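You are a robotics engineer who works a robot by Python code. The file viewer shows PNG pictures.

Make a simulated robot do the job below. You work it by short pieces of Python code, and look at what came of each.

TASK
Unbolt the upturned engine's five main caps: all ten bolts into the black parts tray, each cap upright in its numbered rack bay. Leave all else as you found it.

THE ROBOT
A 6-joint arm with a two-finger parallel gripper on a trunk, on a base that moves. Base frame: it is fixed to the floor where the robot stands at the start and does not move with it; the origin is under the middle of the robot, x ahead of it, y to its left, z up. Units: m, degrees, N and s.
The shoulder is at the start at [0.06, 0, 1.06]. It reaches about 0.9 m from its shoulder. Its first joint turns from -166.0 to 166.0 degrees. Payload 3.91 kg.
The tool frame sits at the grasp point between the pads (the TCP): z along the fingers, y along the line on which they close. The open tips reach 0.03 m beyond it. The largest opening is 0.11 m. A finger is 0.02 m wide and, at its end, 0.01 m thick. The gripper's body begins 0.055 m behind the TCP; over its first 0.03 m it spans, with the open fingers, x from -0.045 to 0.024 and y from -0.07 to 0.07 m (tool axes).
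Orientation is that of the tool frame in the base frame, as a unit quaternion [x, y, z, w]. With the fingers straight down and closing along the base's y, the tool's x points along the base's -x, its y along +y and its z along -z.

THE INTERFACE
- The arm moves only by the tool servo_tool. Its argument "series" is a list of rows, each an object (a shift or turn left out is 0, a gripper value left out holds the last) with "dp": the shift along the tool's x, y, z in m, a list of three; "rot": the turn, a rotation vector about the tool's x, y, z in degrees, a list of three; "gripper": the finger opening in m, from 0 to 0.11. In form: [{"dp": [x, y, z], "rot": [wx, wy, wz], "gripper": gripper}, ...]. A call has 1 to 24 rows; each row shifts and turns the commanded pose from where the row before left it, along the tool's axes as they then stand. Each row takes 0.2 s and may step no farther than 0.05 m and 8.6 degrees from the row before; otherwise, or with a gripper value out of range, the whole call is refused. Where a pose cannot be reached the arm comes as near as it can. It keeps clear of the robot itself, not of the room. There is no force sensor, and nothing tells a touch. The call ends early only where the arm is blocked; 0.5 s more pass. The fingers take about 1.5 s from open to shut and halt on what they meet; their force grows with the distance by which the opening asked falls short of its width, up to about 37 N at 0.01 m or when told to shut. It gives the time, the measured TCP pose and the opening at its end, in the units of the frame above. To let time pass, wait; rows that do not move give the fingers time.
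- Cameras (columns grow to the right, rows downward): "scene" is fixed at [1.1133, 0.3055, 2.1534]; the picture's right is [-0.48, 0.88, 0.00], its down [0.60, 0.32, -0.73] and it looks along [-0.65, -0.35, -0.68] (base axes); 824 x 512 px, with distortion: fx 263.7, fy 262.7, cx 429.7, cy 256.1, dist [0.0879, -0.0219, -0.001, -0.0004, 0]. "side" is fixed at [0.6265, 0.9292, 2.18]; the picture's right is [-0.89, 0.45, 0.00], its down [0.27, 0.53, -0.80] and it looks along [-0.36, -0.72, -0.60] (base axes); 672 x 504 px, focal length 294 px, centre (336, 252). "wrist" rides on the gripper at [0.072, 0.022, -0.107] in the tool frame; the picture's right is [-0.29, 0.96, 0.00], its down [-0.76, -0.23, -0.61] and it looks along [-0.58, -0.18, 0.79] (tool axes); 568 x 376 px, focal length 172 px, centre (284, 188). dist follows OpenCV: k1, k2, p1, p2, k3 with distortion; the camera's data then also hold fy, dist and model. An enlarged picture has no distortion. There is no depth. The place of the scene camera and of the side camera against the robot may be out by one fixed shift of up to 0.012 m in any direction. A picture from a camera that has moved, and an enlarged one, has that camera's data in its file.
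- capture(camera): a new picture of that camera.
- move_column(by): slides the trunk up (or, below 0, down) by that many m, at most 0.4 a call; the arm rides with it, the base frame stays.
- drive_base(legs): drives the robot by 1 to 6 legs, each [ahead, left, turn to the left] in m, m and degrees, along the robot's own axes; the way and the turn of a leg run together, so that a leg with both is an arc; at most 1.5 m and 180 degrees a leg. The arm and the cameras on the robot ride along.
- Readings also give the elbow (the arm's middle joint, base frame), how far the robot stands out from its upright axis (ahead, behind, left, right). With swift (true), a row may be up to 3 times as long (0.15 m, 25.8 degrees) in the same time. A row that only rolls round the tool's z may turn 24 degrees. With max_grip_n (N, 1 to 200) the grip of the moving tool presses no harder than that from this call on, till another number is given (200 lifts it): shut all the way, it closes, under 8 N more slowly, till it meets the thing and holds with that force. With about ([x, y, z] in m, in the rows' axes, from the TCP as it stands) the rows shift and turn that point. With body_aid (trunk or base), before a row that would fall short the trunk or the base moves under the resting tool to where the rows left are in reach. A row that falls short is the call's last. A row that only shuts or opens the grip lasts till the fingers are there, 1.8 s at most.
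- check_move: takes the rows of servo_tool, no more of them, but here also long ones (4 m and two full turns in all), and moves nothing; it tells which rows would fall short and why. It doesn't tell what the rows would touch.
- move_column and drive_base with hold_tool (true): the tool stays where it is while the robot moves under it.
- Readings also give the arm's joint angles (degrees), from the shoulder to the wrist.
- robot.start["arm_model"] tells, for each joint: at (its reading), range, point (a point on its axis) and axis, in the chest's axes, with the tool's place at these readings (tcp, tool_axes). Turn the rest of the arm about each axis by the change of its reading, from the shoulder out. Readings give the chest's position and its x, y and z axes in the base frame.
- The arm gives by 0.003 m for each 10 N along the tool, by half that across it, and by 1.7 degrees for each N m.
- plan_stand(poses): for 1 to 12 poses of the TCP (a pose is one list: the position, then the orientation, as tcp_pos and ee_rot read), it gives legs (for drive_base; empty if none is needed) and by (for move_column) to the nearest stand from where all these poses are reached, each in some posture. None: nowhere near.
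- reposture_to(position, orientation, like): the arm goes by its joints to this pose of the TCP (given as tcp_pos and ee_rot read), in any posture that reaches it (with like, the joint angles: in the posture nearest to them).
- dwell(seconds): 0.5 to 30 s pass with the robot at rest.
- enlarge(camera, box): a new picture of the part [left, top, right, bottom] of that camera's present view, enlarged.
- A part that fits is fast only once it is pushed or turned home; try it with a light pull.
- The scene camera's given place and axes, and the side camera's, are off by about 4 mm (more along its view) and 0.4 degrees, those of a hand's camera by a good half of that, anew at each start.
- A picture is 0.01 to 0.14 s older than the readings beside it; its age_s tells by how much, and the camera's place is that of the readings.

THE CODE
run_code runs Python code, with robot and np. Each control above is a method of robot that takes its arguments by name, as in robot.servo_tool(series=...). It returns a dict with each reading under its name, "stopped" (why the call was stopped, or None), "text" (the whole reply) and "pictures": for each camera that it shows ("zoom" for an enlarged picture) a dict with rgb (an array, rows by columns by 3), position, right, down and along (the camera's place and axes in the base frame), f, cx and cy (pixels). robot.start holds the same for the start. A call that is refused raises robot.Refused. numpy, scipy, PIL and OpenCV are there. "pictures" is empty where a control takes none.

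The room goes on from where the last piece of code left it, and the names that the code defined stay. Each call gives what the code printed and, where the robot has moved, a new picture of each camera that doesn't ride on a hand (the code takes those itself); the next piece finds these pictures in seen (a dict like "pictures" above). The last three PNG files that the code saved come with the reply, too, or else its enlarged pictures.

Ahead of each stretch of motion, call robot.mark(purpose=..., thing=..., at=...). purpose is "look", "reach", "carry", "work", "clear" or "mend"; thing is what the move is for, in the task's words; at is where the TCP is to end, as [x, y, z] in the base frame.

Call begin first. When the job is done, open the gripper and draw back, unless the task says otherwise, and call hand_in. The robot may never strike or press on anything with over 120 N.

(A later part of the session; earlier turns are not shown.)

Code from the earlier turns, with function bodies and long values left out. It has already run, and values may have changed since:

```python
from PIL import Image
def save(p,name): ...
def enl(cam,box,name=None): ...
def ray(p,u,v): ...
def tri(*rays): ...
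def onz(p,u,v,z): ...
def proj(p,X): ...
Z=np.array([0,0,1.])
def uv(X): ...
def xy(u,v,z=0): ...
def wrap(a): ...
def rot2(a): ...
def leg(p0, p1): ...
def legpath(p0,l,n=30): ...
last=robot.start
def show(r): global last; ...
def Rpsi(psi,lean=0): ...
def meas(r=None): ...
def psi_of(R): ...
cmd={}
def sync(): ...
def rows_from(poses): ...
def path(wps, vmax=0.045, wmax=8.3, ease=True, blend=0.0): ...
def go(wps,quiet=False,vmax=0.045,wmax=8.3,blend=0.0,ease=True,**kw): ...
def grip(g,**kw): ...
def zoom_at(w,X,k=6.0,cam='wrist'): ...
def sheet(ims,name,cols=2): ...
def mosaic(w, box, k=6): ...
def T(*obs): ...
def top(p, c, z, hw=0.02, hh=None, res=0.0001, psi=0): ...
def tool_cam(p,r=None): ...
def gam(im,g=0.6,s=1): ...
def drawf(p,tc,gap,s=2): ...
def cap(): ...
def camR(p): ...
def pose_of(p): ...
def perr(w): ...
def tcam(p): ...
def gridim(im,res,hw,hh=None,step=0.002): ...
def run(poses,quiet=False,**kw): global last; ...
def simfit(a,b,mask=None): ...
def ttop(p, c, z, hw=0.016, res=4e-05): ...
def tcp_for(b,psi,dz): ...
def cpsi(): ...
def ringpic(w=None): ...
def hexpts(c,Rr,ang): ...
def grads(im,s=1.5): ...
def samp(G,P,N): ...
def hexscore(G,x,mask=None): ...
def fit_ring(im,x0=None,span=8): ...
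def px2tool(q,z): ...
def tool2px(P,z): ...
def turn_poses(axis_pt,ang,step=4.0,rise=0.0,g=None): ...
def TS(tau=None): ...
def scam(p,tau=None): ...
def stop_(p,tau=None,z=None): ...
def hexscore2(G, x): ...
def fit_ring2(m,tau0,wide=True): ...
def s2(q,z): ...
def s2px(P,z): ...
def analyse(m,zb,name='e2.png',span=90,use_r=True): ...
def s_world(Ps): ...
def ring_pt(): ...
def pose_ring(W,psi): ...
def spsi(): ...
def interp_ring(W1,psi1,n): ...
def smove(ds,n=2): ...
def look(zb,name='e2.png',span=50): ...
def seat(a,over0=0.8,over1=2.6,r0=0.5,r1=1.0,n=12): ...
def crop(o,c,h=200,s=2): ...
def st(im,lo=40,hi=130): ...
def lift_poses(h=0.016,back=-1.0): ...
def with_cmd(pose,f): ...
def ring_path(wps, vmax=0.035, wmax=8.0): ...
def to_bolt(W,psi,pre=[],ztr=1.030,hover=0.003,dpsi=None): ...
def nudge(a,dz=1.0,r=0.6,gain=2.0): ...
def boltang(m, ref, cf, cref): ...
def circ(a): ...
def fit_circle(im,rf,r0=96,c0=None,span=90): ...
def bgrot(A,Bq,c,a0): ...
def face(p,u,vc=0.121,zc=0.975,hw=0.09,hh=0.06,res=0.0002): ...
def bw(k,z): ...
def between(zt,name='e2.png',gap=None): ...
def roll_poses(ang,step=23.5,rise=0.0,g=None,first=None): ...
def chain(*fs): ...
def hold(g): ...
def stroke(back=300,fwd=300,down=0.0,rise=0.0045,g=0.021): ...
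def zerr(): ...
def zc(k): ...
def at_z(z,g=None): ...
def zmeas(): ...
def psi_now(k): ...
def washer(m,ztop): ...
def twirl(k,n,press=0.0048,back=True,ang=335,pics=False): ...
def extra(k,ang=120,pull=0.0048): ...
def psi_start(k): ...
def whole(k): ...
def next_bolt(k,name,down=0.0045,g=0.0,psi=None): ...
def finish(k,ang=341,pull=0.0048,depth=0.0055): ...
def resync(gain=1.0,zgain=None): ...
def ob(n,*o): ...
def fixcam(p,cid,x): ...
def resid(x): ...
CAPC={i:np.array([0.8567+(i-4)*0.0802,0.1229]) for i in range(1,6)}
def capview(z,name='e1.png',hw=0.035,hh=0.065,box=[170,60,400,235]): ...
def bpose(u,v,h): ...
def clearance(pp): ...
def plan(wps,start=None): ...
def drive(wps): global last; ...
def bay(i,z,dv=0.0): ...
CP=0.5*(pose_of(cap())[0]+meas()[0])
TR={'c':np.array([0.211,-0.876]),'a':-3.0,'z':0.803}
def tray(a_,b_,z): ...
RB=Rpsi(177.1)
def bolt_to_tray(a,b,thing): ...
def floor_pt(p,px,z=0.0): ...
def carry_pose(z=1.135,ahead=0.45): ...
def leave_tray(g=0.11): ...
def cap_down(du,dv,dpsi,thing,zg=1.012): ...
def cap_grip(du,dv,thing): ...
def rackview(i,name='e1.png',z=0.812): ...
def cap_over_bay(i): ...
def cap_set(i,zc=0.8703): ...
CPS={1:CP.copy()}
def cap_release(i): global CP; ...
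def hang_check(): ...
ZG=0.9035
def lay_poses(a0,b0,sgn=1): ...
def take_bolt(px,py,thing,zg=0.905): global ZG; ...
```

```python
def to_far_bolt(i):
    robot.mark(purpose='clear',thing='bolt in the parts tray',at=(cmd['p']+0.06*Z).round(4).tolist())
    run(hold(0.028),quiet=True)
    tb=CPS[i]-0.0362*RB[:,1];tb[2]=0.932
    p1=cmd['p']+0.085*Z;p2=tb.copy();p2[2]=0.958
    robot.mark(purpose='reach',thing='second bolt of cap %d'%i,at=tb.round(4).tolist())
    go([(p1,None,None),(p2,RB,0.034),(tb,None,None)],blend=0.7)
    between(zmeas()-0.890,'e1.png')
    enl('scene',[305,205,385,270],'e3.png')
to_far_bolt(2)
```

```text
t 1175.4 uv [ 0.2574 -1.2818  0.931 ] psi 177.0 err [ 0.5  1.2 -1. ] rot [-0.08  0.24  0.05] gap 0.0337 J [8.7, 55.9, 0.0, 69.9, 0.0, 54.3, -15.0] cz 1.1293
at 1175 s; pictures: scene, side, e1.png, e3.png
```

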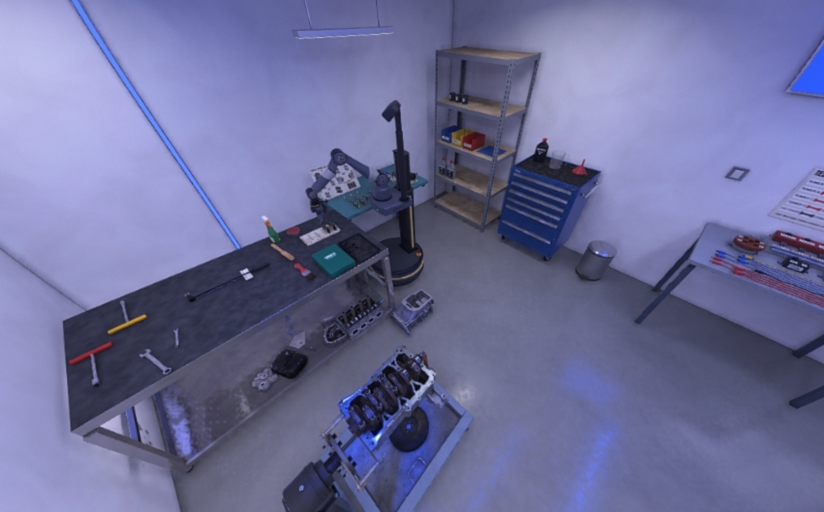

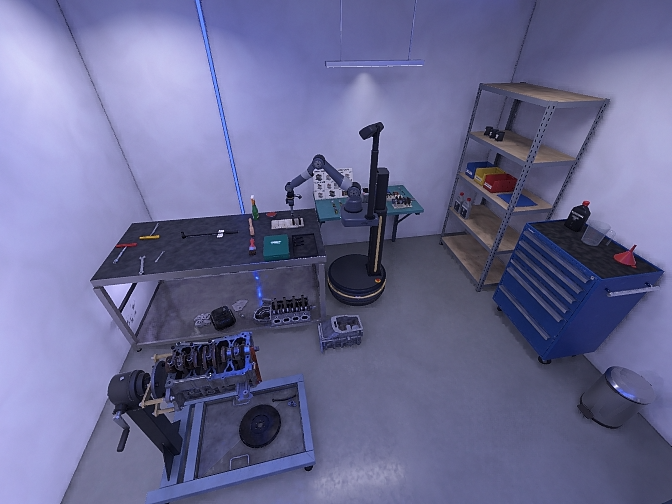

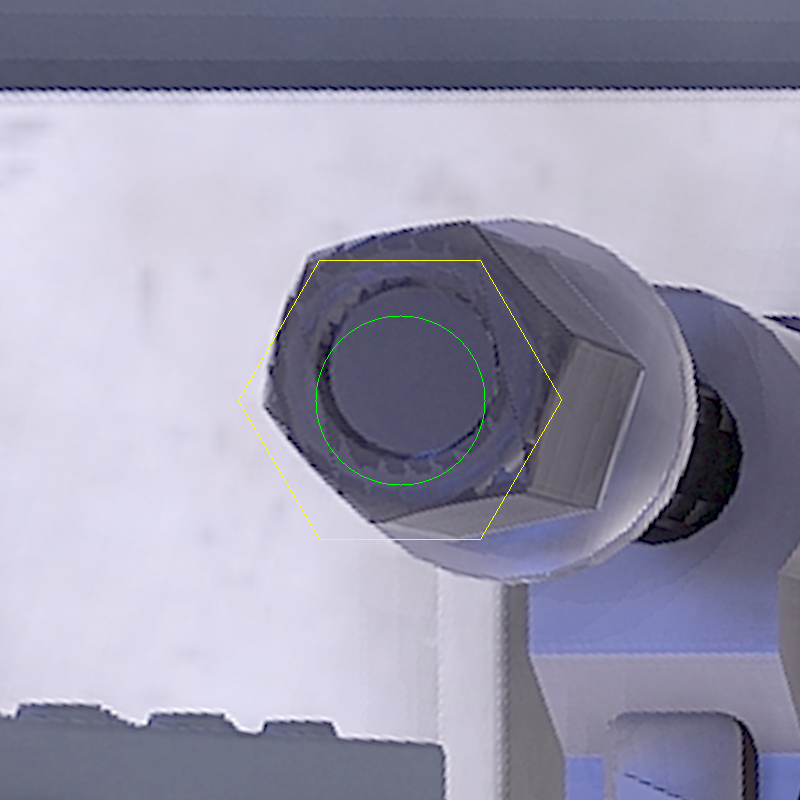

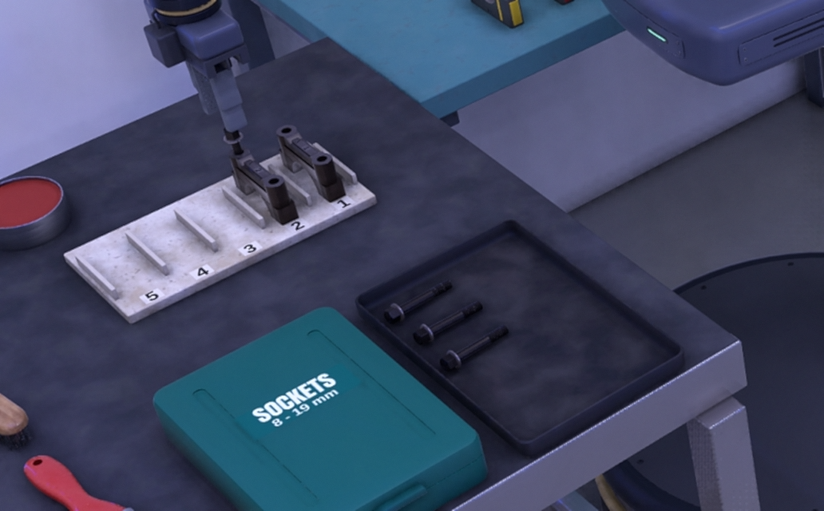

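```python
take_bolt(412,370,'second bolt of cap 2');hang_check()
```

```text
t 1178.0 uv [ 0.2566 -1.2835  0.9048] psi 177.2 err [ 1.2 -0.7 -0.2] rot [-0.05  0.47 -0.06] gap 0.018 J [8.9, 58.8, 0.0, 69.6, -0.1, 52.0, -15.2] cz 1.1292  
t 1180.0 uv [ 0.257  -1.2831  0.9697] psi 177.2 err [ 1.6 -0.4  1.7] rot [-0.11  0.02 -0.06] gap 0.0007 J [9.0, 52.0, 0.0, 69.7, 0.1, 58.3, -15.3] cz 1.1293
at 1180 s; pictures: scene, side, e2.png, e3.png
```

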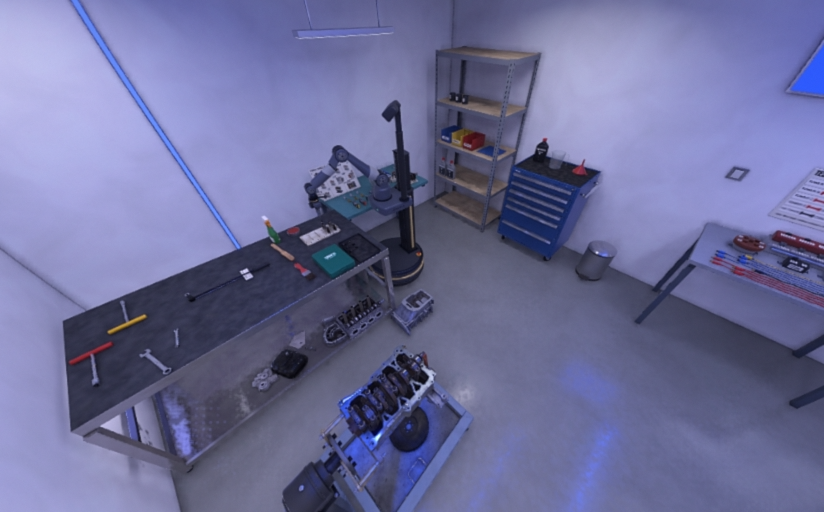

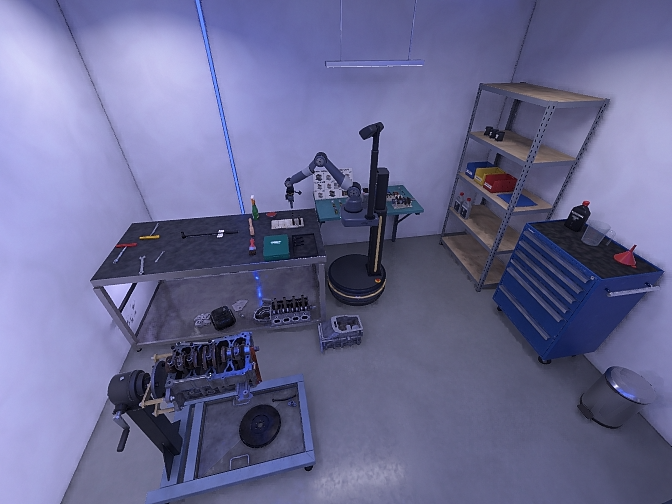

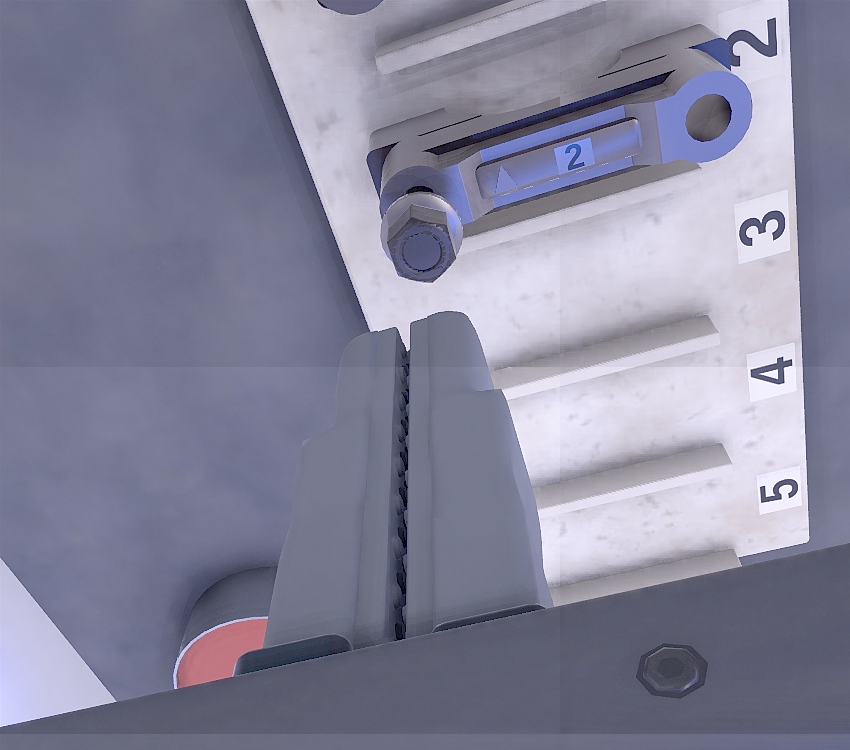

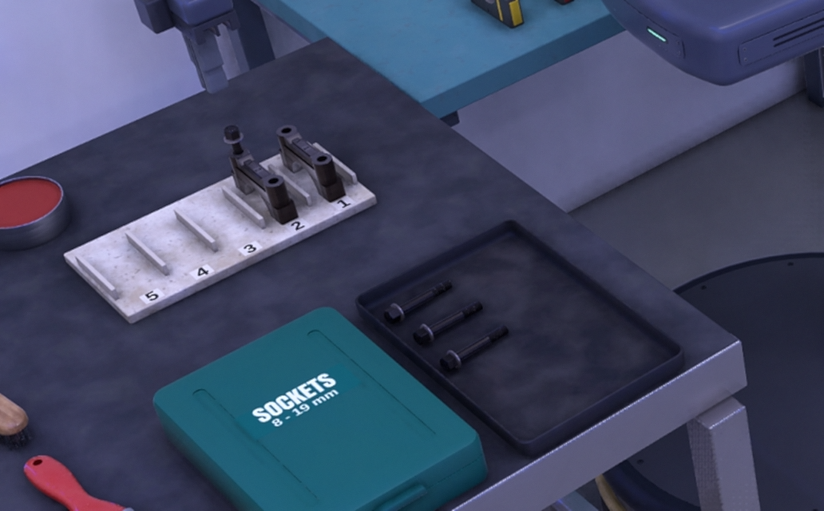

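```python
p=cmd['p'].copy();p[2]=0.932
robot.mark(purpose='mend',thing='second bolt of cap 2',at=p.round(4).tolist())
go([(p,None,0.034)],vmax=0.012)
between(zmeas()-0.890,'e1.png');
```

```text
t 1181.2 uv [ 0.2565 -1.284   0.9343] psi 177.2 err [ 1.1 -1.3  2.3] rot [-0.1   0.13 -0.06] gap 0.0335 J [8.9, 55.7, 0.0, 70.0, 0.1, 54.5, -15.3] cz 1.1293
at 1181 s; pictures: scene, side, e1.png
```

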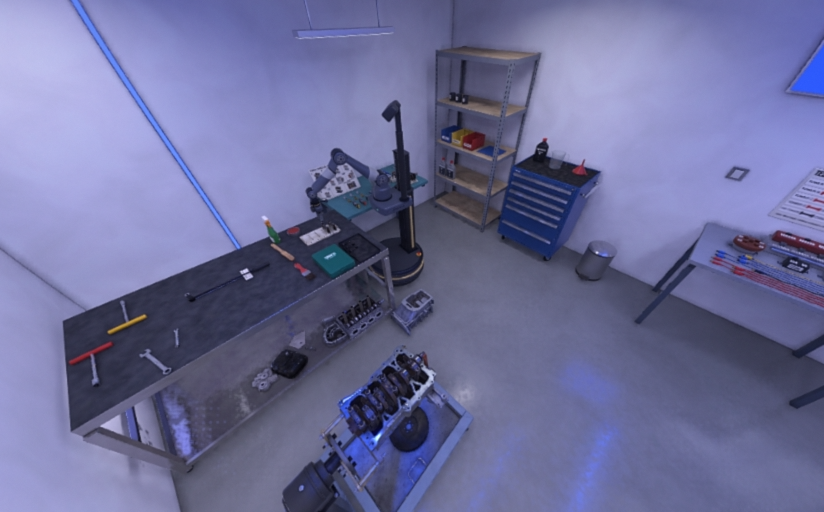

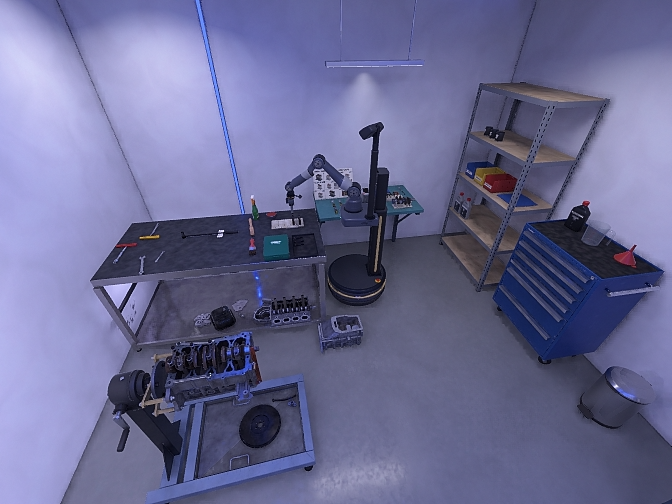

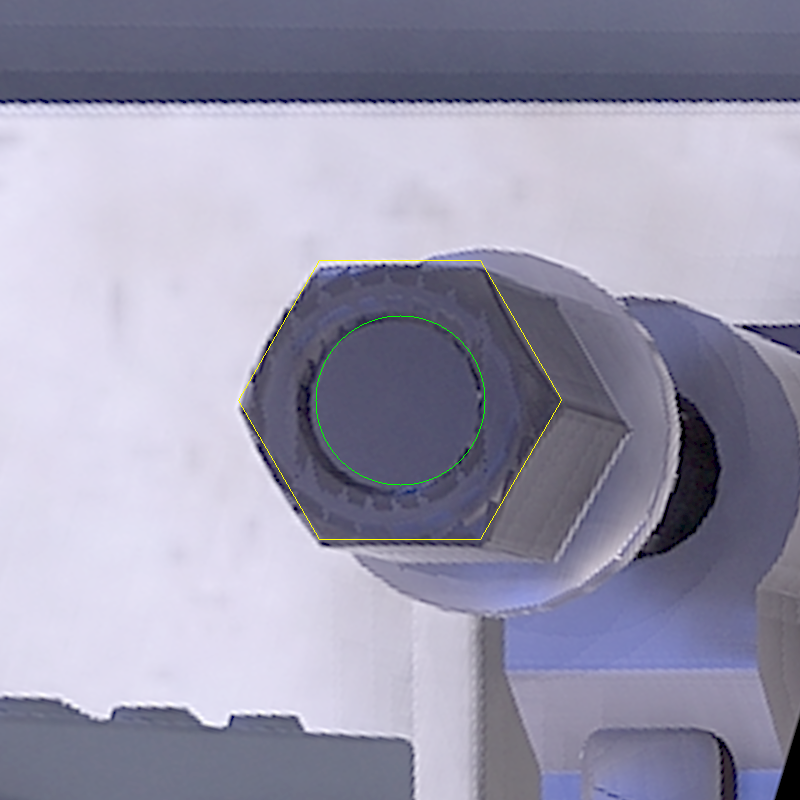

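```python
def take_bolt(px,py,thing,zg=0.9025,purpose='reach'):
    global ZG
    resync(1.0)
    d=cmd['R']@np.array([(px-380)/20000,(py-396)/20000,0]);p=cmd['p']+d;p[2]=zg
    robot.mark(purpose=purpose,thing=thing,at=p.round(4).tolist())
    pm=p.copy();pm[2]=cmd['p'][2]-0.008
    go([(pm,None,0.03),(p,None,None)],vmax=0.012,quiet=True)
    run(hold(0.0),max_grip_n=15)
    g=last['finger_gap'];ZG=zmeas();print('ZG',ZG)
    w=cap();m=mosaic(w,[230,120,340,220],6);Image.fromarray(gam(m['rgb'],0.5)).save('e1.png')
    assert 0.012<g<0.021,g
def lift_bolt(thing):
    q=cmd['p'].copy();q[2]=0.968
    robot.mark(purpose='carry',thing=thing,at=q.round(4).tolist())
    go([(q,None,None)],vmax=0.008)
take_bolt(395,404,'second bolt of cap 2',purpose='mend')
```

```text
t 1183.5 uv [ 0.2555 -1.2833  0.9029] psi 177.0 err [-0.4 -0.2  0.4] rot [-0.05  0.47  0.05] gap 0.0181 J [8.9, 59.0, 0.0, 69.6, 0.0, 51.7, -15.2] cz 1.1293  
ZG 0.9029294997186792
at 1184 s; pictures: scene, side, e1.png
```

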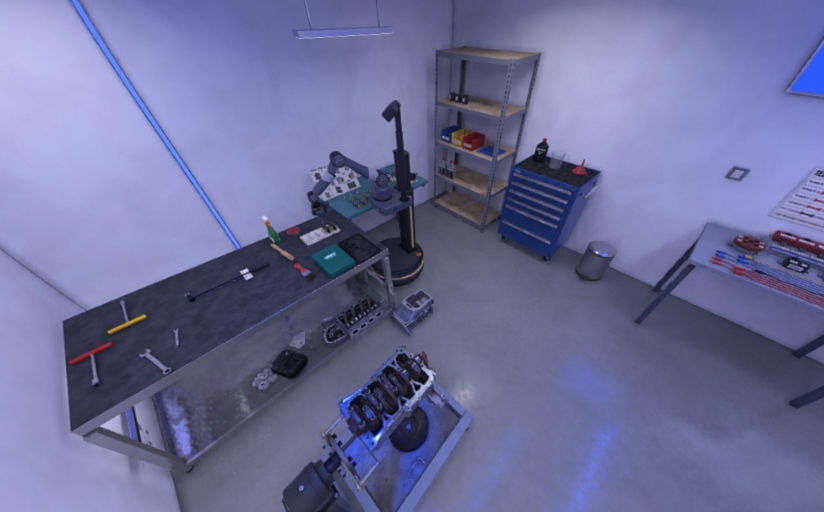

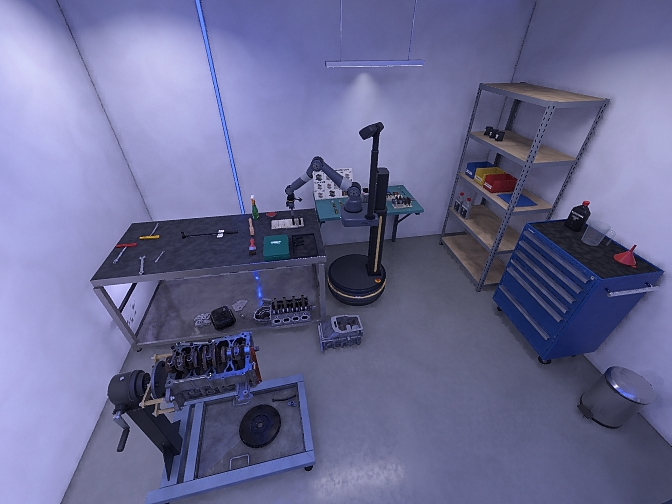

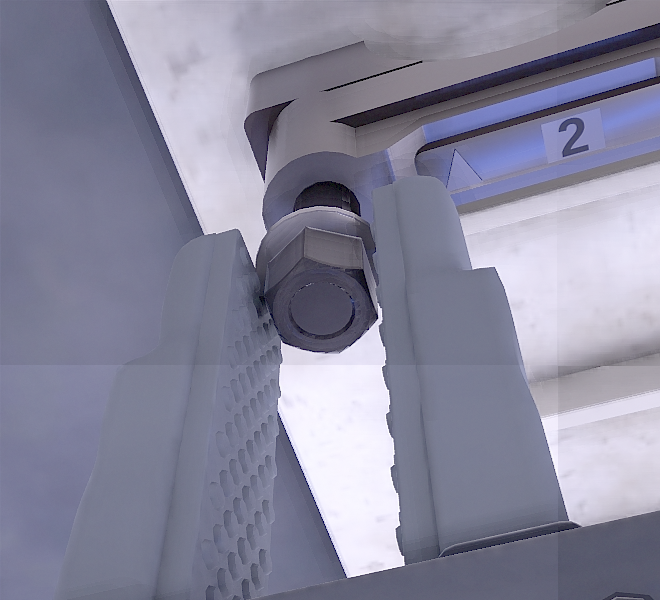

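```python
q=cmd['p']+0.025*Z
robot.mark(purpose='carry',thing='second bolt of cap 2',at=q.round(4).tolist())
go([(q,None,None)],vmax=0.006)
w=cap();m=mosaic(w,[230,120,340,220],6);Image.fromarray(gam(m['rgb'],0.5)).save('e1.png')
enl('scene',[315,210,355,240],'e3.png')
```

```text
t 1185.0 uv [ 0.2552 -1.2831  0.9262] psi 177.0 err [-0.7  0.1 -1.3] rot [-0.05  0.47  0.05] gap 0.0181 J [9.0, 56.4, 0.0, 70.1, 0.0, 53.9, -15.3] cz 1.1293
at 1185 s; pictures: scene, side, e1.png, e3.png
```

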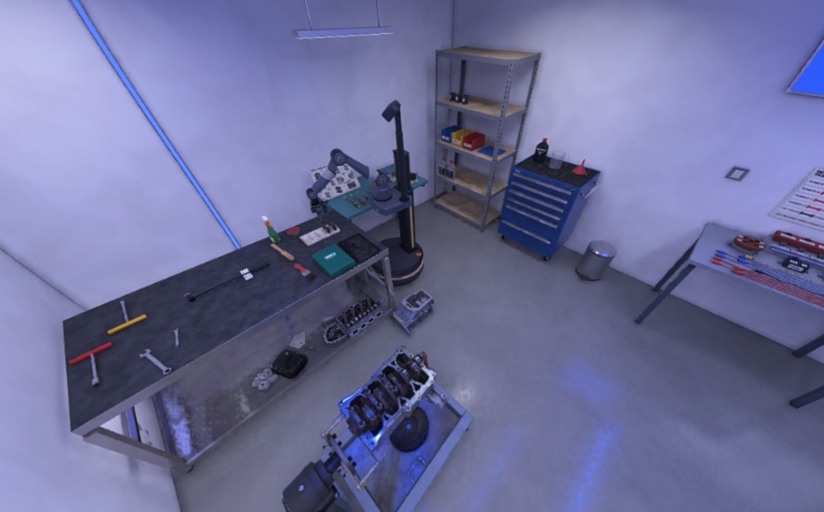

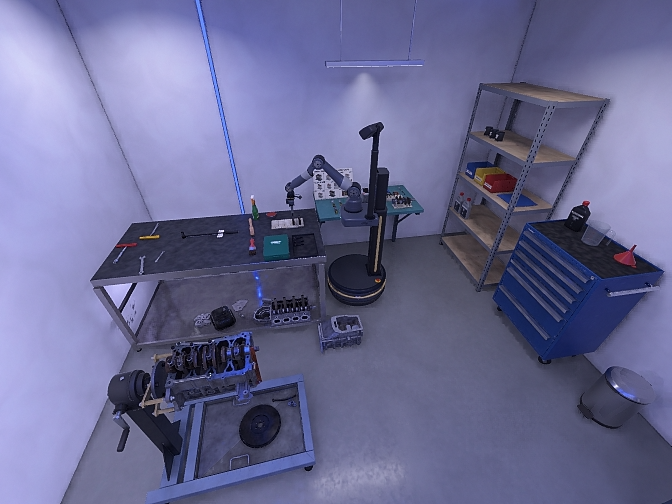

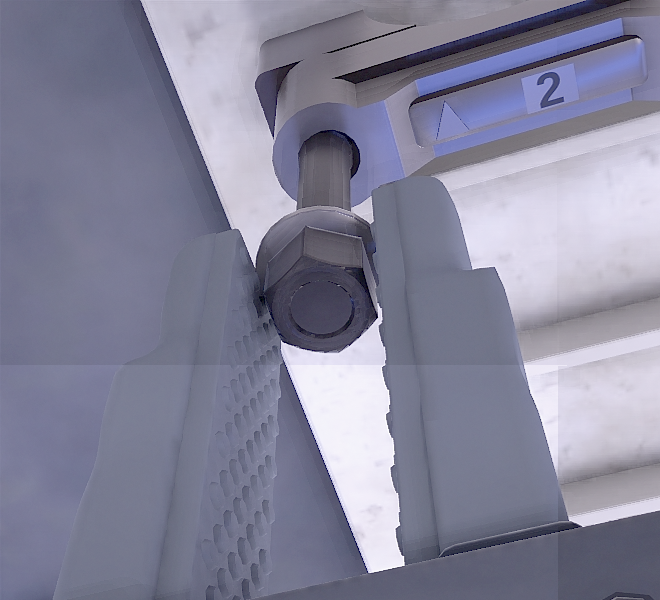

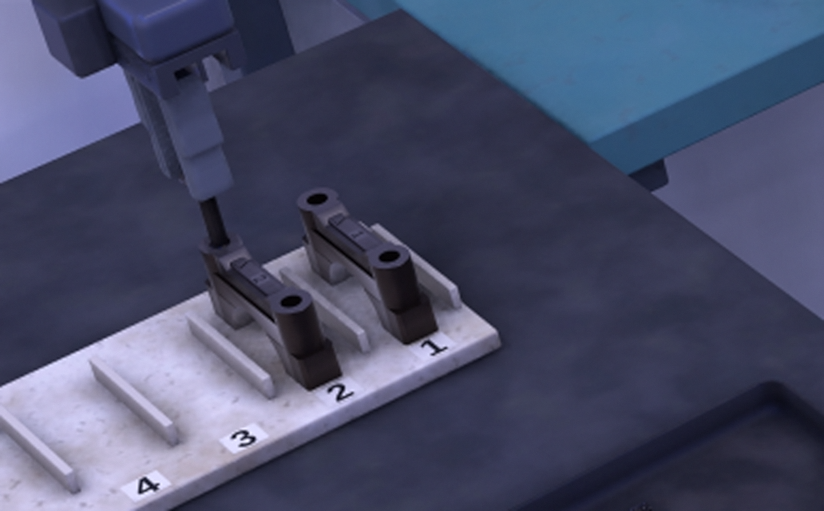

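```python
lift_bolt('second bolt of cap 2');hang_check()
```

```text
t 1186.6 uv [ 0.2568 -1.2833  0.9687] psi 177.0 err [ 0.9 -0.2  0.7] rot [-0.05  0.47  0.05] gap 0.0181 J [8.9, 52.3, 0.0, 69.4, 0.0, 58.7, -15.2] cz 1.1293
at 1187 s; pictures: scene, side, e2.png, e3.png
```

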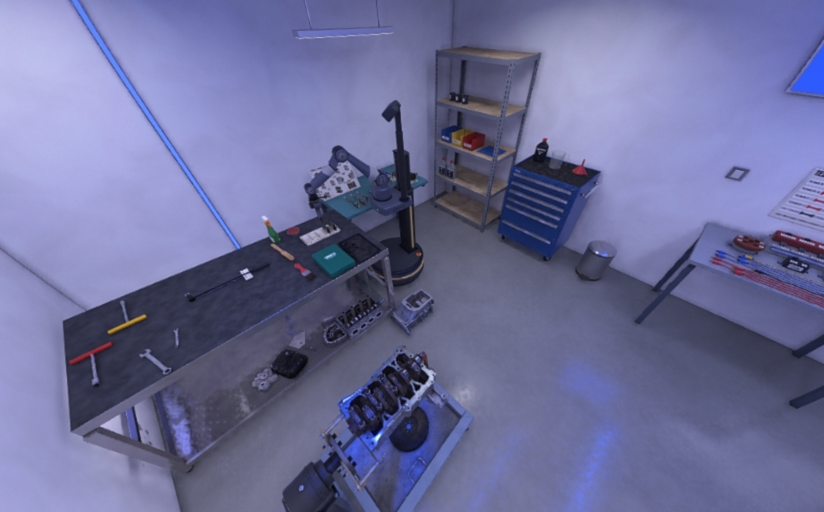

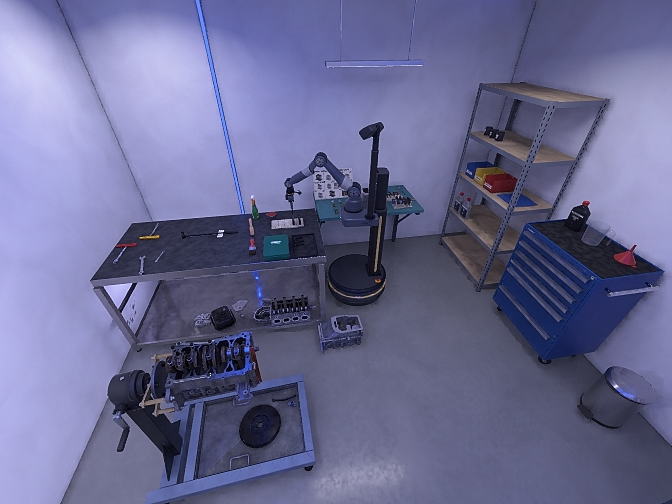

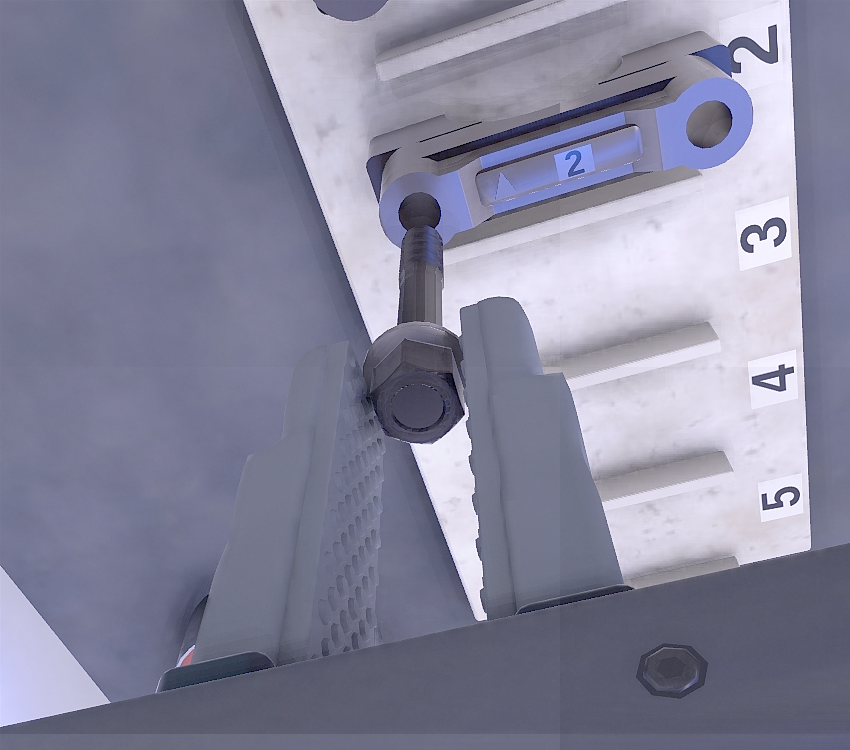

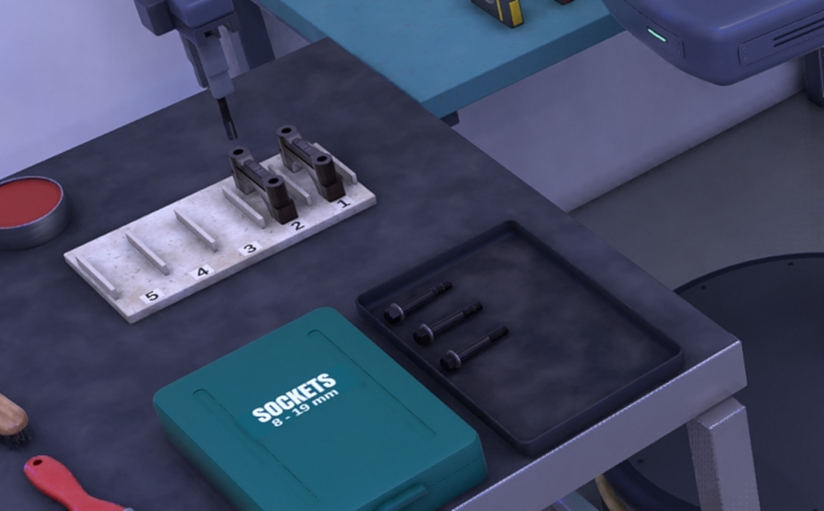

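```python
bolt_to_tray(-0.003,0.09,'second bolt of cap 2')
enl('scene',[305,205,385,270],'e3.png')
```

```text
t 1190.7 uv [ 0.2123 -0.7858  0.9085] psi 177.0 err [-0.4  0.2  0.5] rot [-0.05  0.47 -0.05] gap 0.0181 J [-44.1, 62.6, 0.0, 61.0, 0.4, 56.7, 37.6] cz 1.1299  
[ 0.6 -0.5 -0.3]
t 1193.1 uv [ 0.2798 -0.7899  0.8375] psi 177.2 err [-3.2 -0.2  1.6] rot [ 0.05  0.34 -0.16] gap 0.0182 J [-40.4, 78.1, 0.0, 41.2, 0.3, 60.9, 34.0] cz 1.1301
at 1193 s; pictures: scene, side, e2.png, e3.png
```

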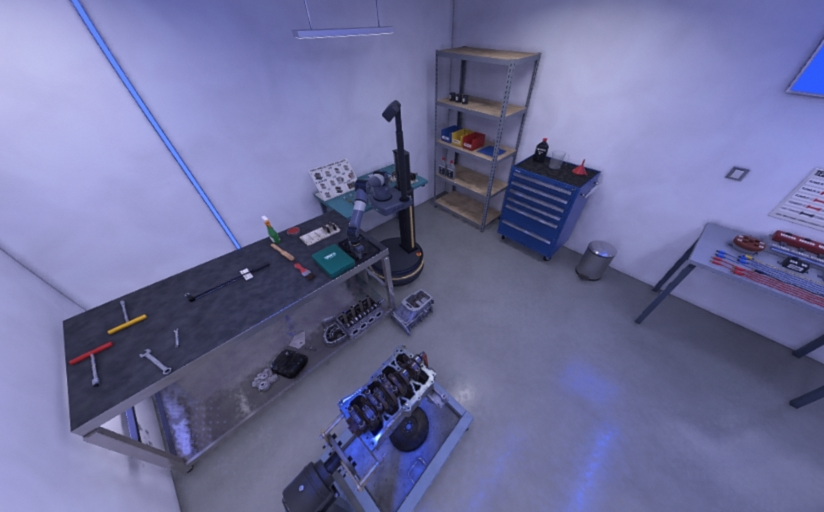

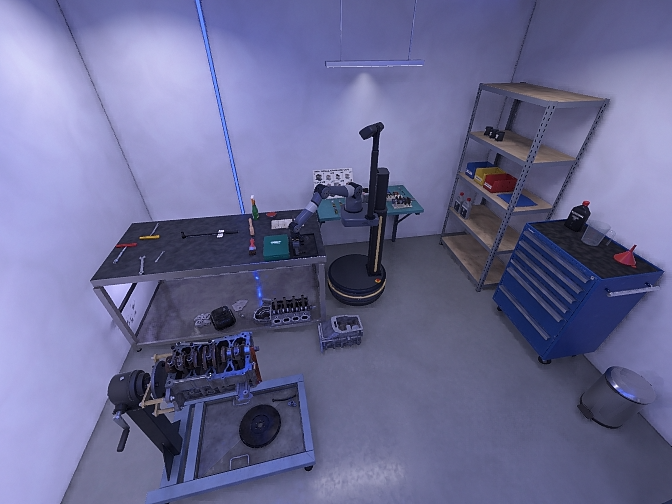

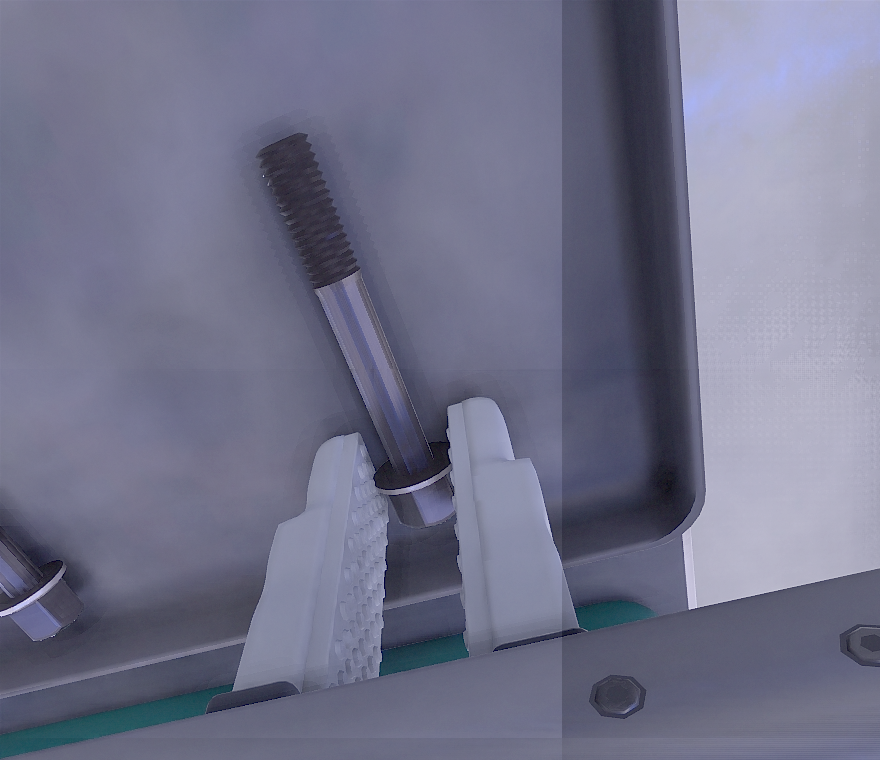

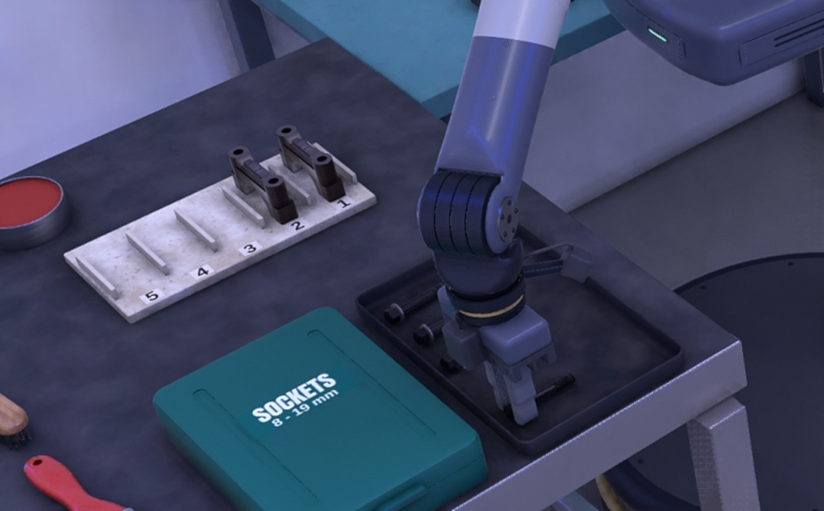

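```python
def evalroute(start,wps):
    p=list(start);L=[];pp=[]
    for w_ in wps:
        t=bpose(*w_);t[2]=p[2]+wrap(t[2]-p[2]);l=leg(p,t);L.append(l);pp.append(legpath(p,l));p=t
    q=np.vstack(pp);c=clearance(q);return L,c,np.array([uv(x[:2]) for x in q])
def search(start,end,heads,n=2,cs=0.05,cc=0.03):
    from scipy.optimize import minimize
    s=list(uv(np.array(start[:2])))+[start[2]+13.6];best=None
    rng=np.random.default_rng(0)
    def wp(x): return [tuple(x[3*k:3*k+2])+(x[3*k+2]*100,) for k in range(n-1)]+[(end[0],end[1],np.clip(x[-1]*100,*heads))]
    def f(x):
        L,c,q=evalroute(start,wp(x));ln=[np.hypot(l[0],l[1]) for l in L]
        return sum(ln)+0.002*sum(abs(l[2]) for l in L)+30*(max(0,cs-c['stand'])+max(0,cc-c['casting'])+max(0,0.0-c['bench'])+sum(max(0,l-1.47) for l in ln)+max(0,q[:,1].max()-0.80))
    for k in range(6):
        mids={2:[(-0.5,0.1,-0.5)],3:[(-0.65,-0.45,-0.3),(0.05,0.65,-0.7)][::1 if s[1]<0 else -1]}[n]
        x0=np.r_[np.ravel(mids),np.mean(heads)/100]+rng.normal(0,0.1,3*n-2)
        r=minimize(f,x0,method='Nelder-Mead',options=dict(maxfev=350))
        if best is None or r.fun<best.fun: best=r
    w=wp(best.x);print(best.fun,np.round(w,3).tolist());plan(w,start);return w
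import time;t0=time.time()
W3=search(last['robot x, y, heading'],(0.52,0.735),(-110,-60));print(time.time()-t0)
```

```text
2.9125931464503063 [[-0.699, 0.059, -49.389], [0.52, 0.735, -110.0]]
[[-0.924, 0.842, -40.089], [-0.469, 1.384, -60.611]] {'stand': np.float64(0.05), 'casting': np.float64(0.03), 'bench': np.float64(0.069)}
3.7807626724243164
at 1193 s; pictures: none, as the robot has not moved
```

```python
W3=search(last['robot x, y, heading'],(0.56,0.75),(-115,-60),cs=0.07)
W3b=search(last['robot x, y, heading'],(0.56,0.75),(-100,-60),n=3,cs=0.07,cc=0.04)
```

```text
2.9822658271552624 [[-0.65, 0.196, -58.268], [0.56, 0.75, -115.0]]
[[-1.033, 0.921, -48.968], [-0.503, 1.293, -56.732]] {'stand': np.float64(0.07), 'casting': np.float64(0.03), 'bench': np.float64(0.069)}
2.6520575551197 [[-0.612, -0.493, -43.434], [0.158, 0.743, -55.835], [0.56, 0.75, -60.0]]
[[-0.546, 0.421, -34.134], [-0.444, 1.39, -12.401], [0.207, 0.345, -4.165]] {'stand': np.float64(0.072), 'casting': np.float64(0.04), 'bench': np.float64(0.069)}
at 1193 s; pictures: none, as the robot has not moved
```

```python
leave_tray()
enl('scene',[305,205,385,270],'e3.png')
robot.mark(purpose='reach',thing='main cap 3',at=xy(0.76,0.35,1.12).round(4).tolist())
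drive([(-0.62,-0.49,-40),(0.15,0.745,-62)])
drive([(0.56,0.745,-68)])
print(CAPC[3])
```

```text
t 1197.3 uv [ 0.1339 -1.1747  1.1171] psi 170.8 err [ 4.1  1.8 -2.9] rot [ 0.05  0.22 -0.06] gap 0.1095 J [-0.4, 20.1, 0.0, 93.0, 0.2, 67.0, 0.3] cz 1.1288  
[[-0.54, 0.435, -30.7], [-0.478, 1.384, -22.0]] {'stand': np.float64(0.103), 'casting': np.float64(0.037), 'bench': np.float64(0.069)}
t 1207.9 base uv [0.1323 0.7341] head -61.8 tcp [0.3518 0.3346 1.1171] gap 0.1095  
[[0.172, 0.392, -6.2]] {'stand': np.float64(0.067), 'casting': np.float64(0.864), 'bench': np.float64(1.174)}
t 1210.8 base uv [0.5604 0.7369] head -67.7 tcp [0.735  0.3181 1.1172] gap 0.1095  
[0.7765 0.1229]
at 1211 s; pictures: scene, side, e3.png
```

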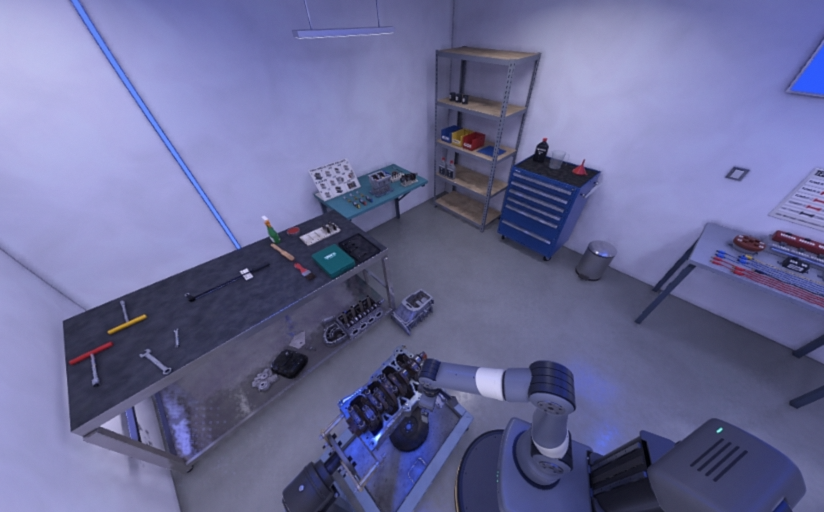

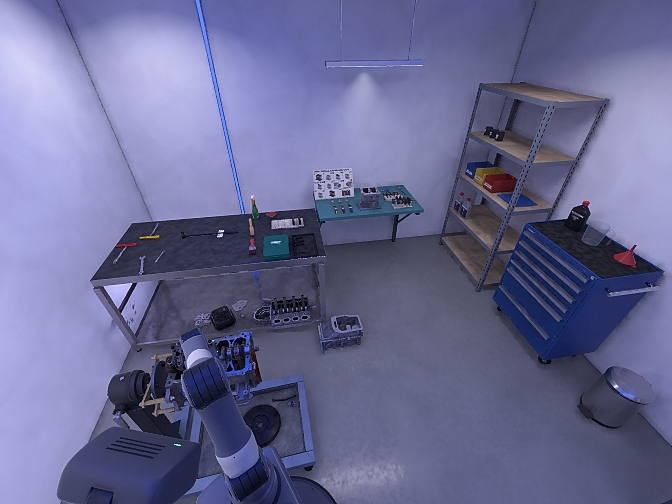

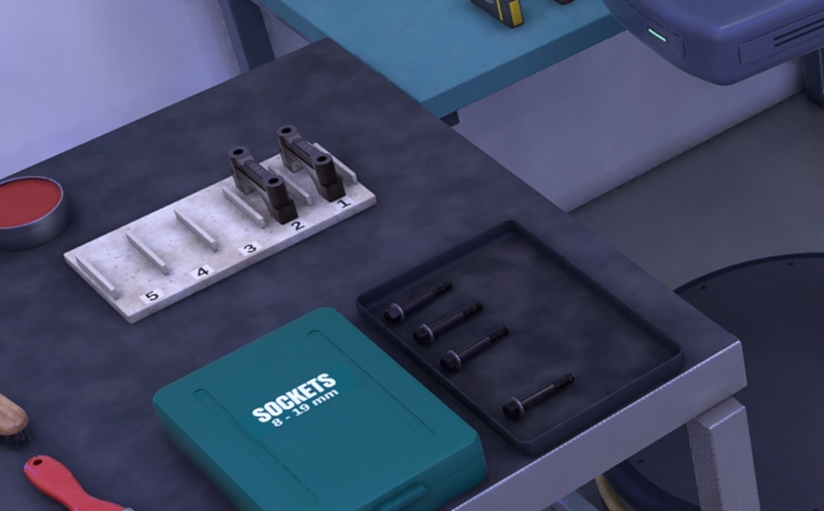

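```python
def over_cap(i):
    c=CAPC[i]
    robot.mark(purpose='reach',thing='main cap %d'%i,at=xy(c[0],c[1]+0.001,1.012).round(4).tolist())
    go([(xy(c[0],c[1]+0.008,1.112),Rpsi(180),0.11),(xy(c[0],c[1]+0.001,1.075),None,None)],blend=0.7)
    z=zmeas();print(z);m,im=capview(z-1.0305,'e1.png')
    Image.fromarray(gam(m['rgb'],0.55)).save('e2.png')
over_cap(3)
```

```text
t 1213.2 uv [0.776  0.1261 1.0759] psi -180.0 err [-0.5  2.2  0.9] rot [ 0.    0.   -0.05] gap 0.1095 J [3.1, 51.3, 0.0, 50.7, 0.1, 78.1, -71.0] cz 1.1298  
1.0759267671375141
at 1213 s; pictures: scene, side, e1.png, e2.png
```

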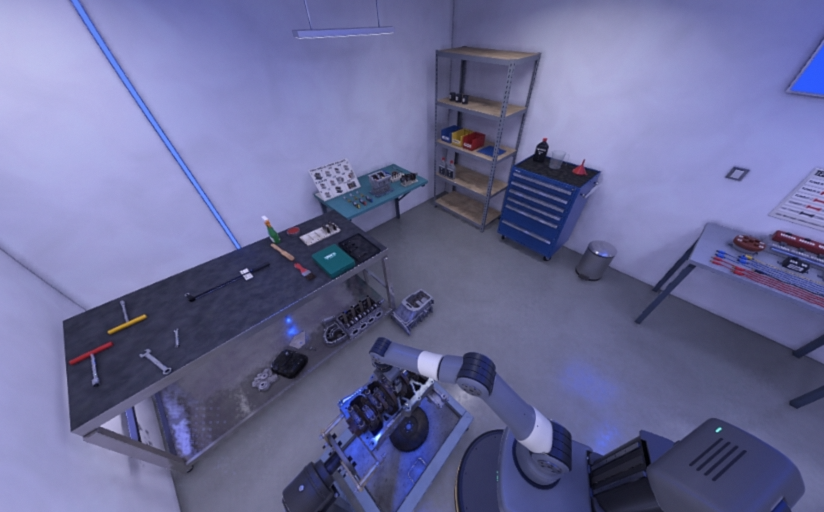

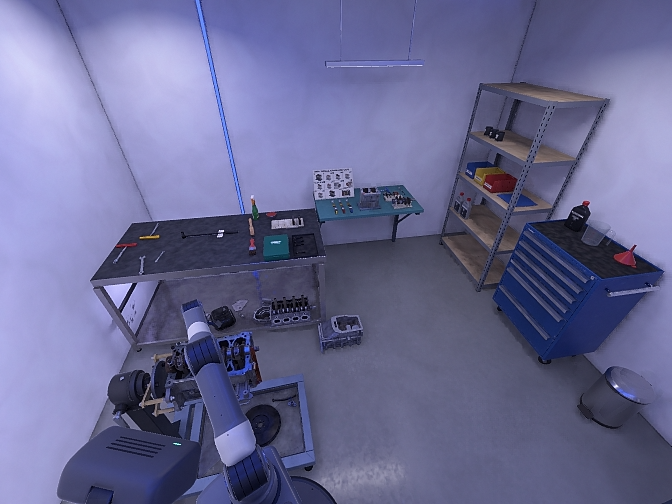

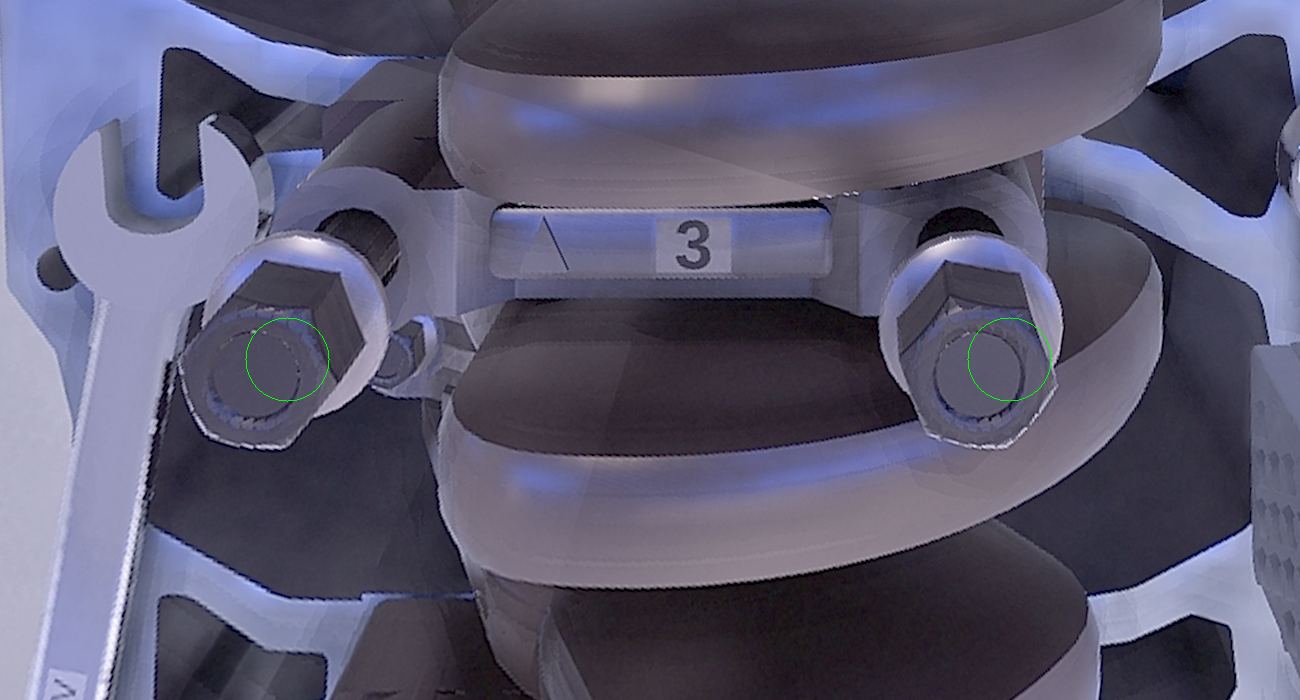

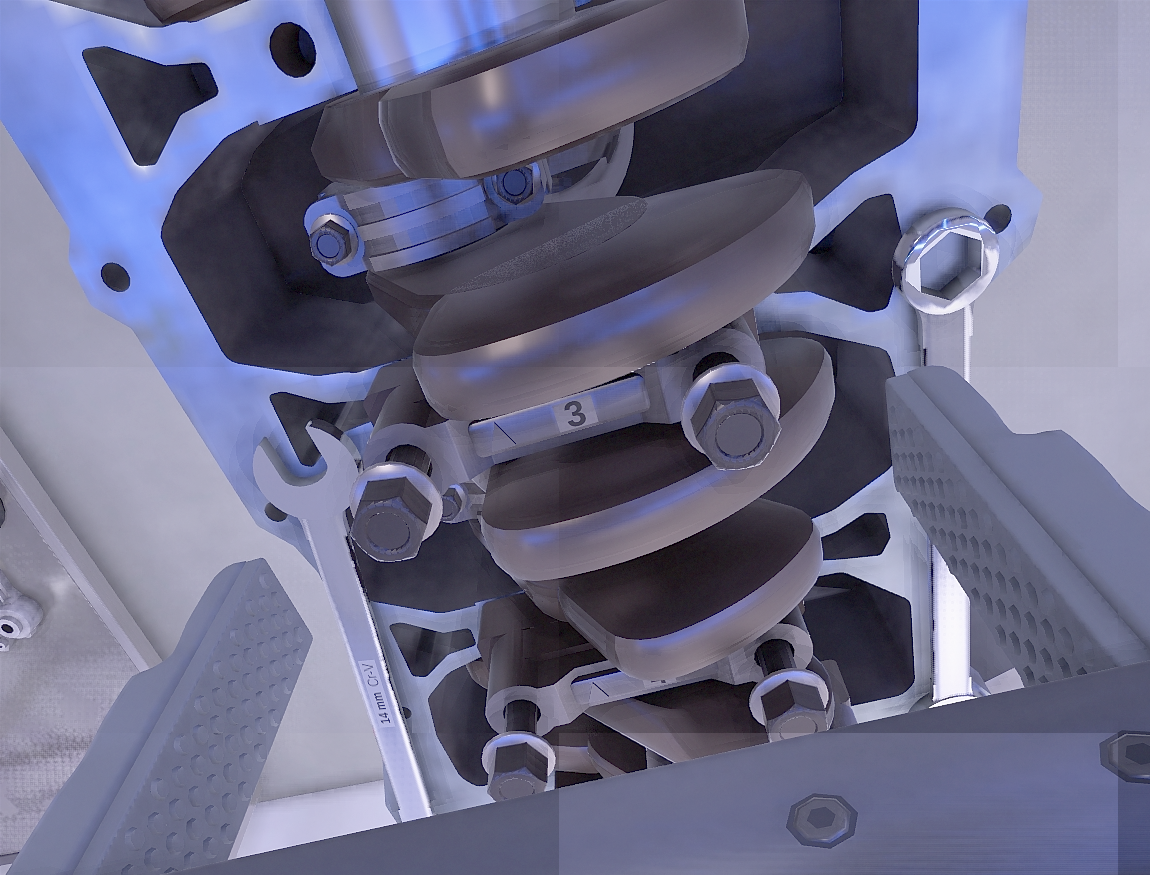

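```python
m,im=cap_down(1.0,-3.0,0.0,'main cap 3',zg=1.0125)
Image.fromarray(gam(m['rgb'],0.55)).save('e2.png')
capview(zmeas()-1.001,'e3.png');
```

```text
t 1214.8 uv [0.7767 0.1233 1.01  ] psi 179.9 err [-0.3  0.3 -2.5] rot [0.   0.   0.07] gap 0.1095 J [3.1, 56.0, 0.0, 53.7, 0.1, 70.4, -70.9] cz 1.1298  
1.0109076571013467
at 1215 s; pictures: scene, side, e1.png, e2.png, e3.png
```

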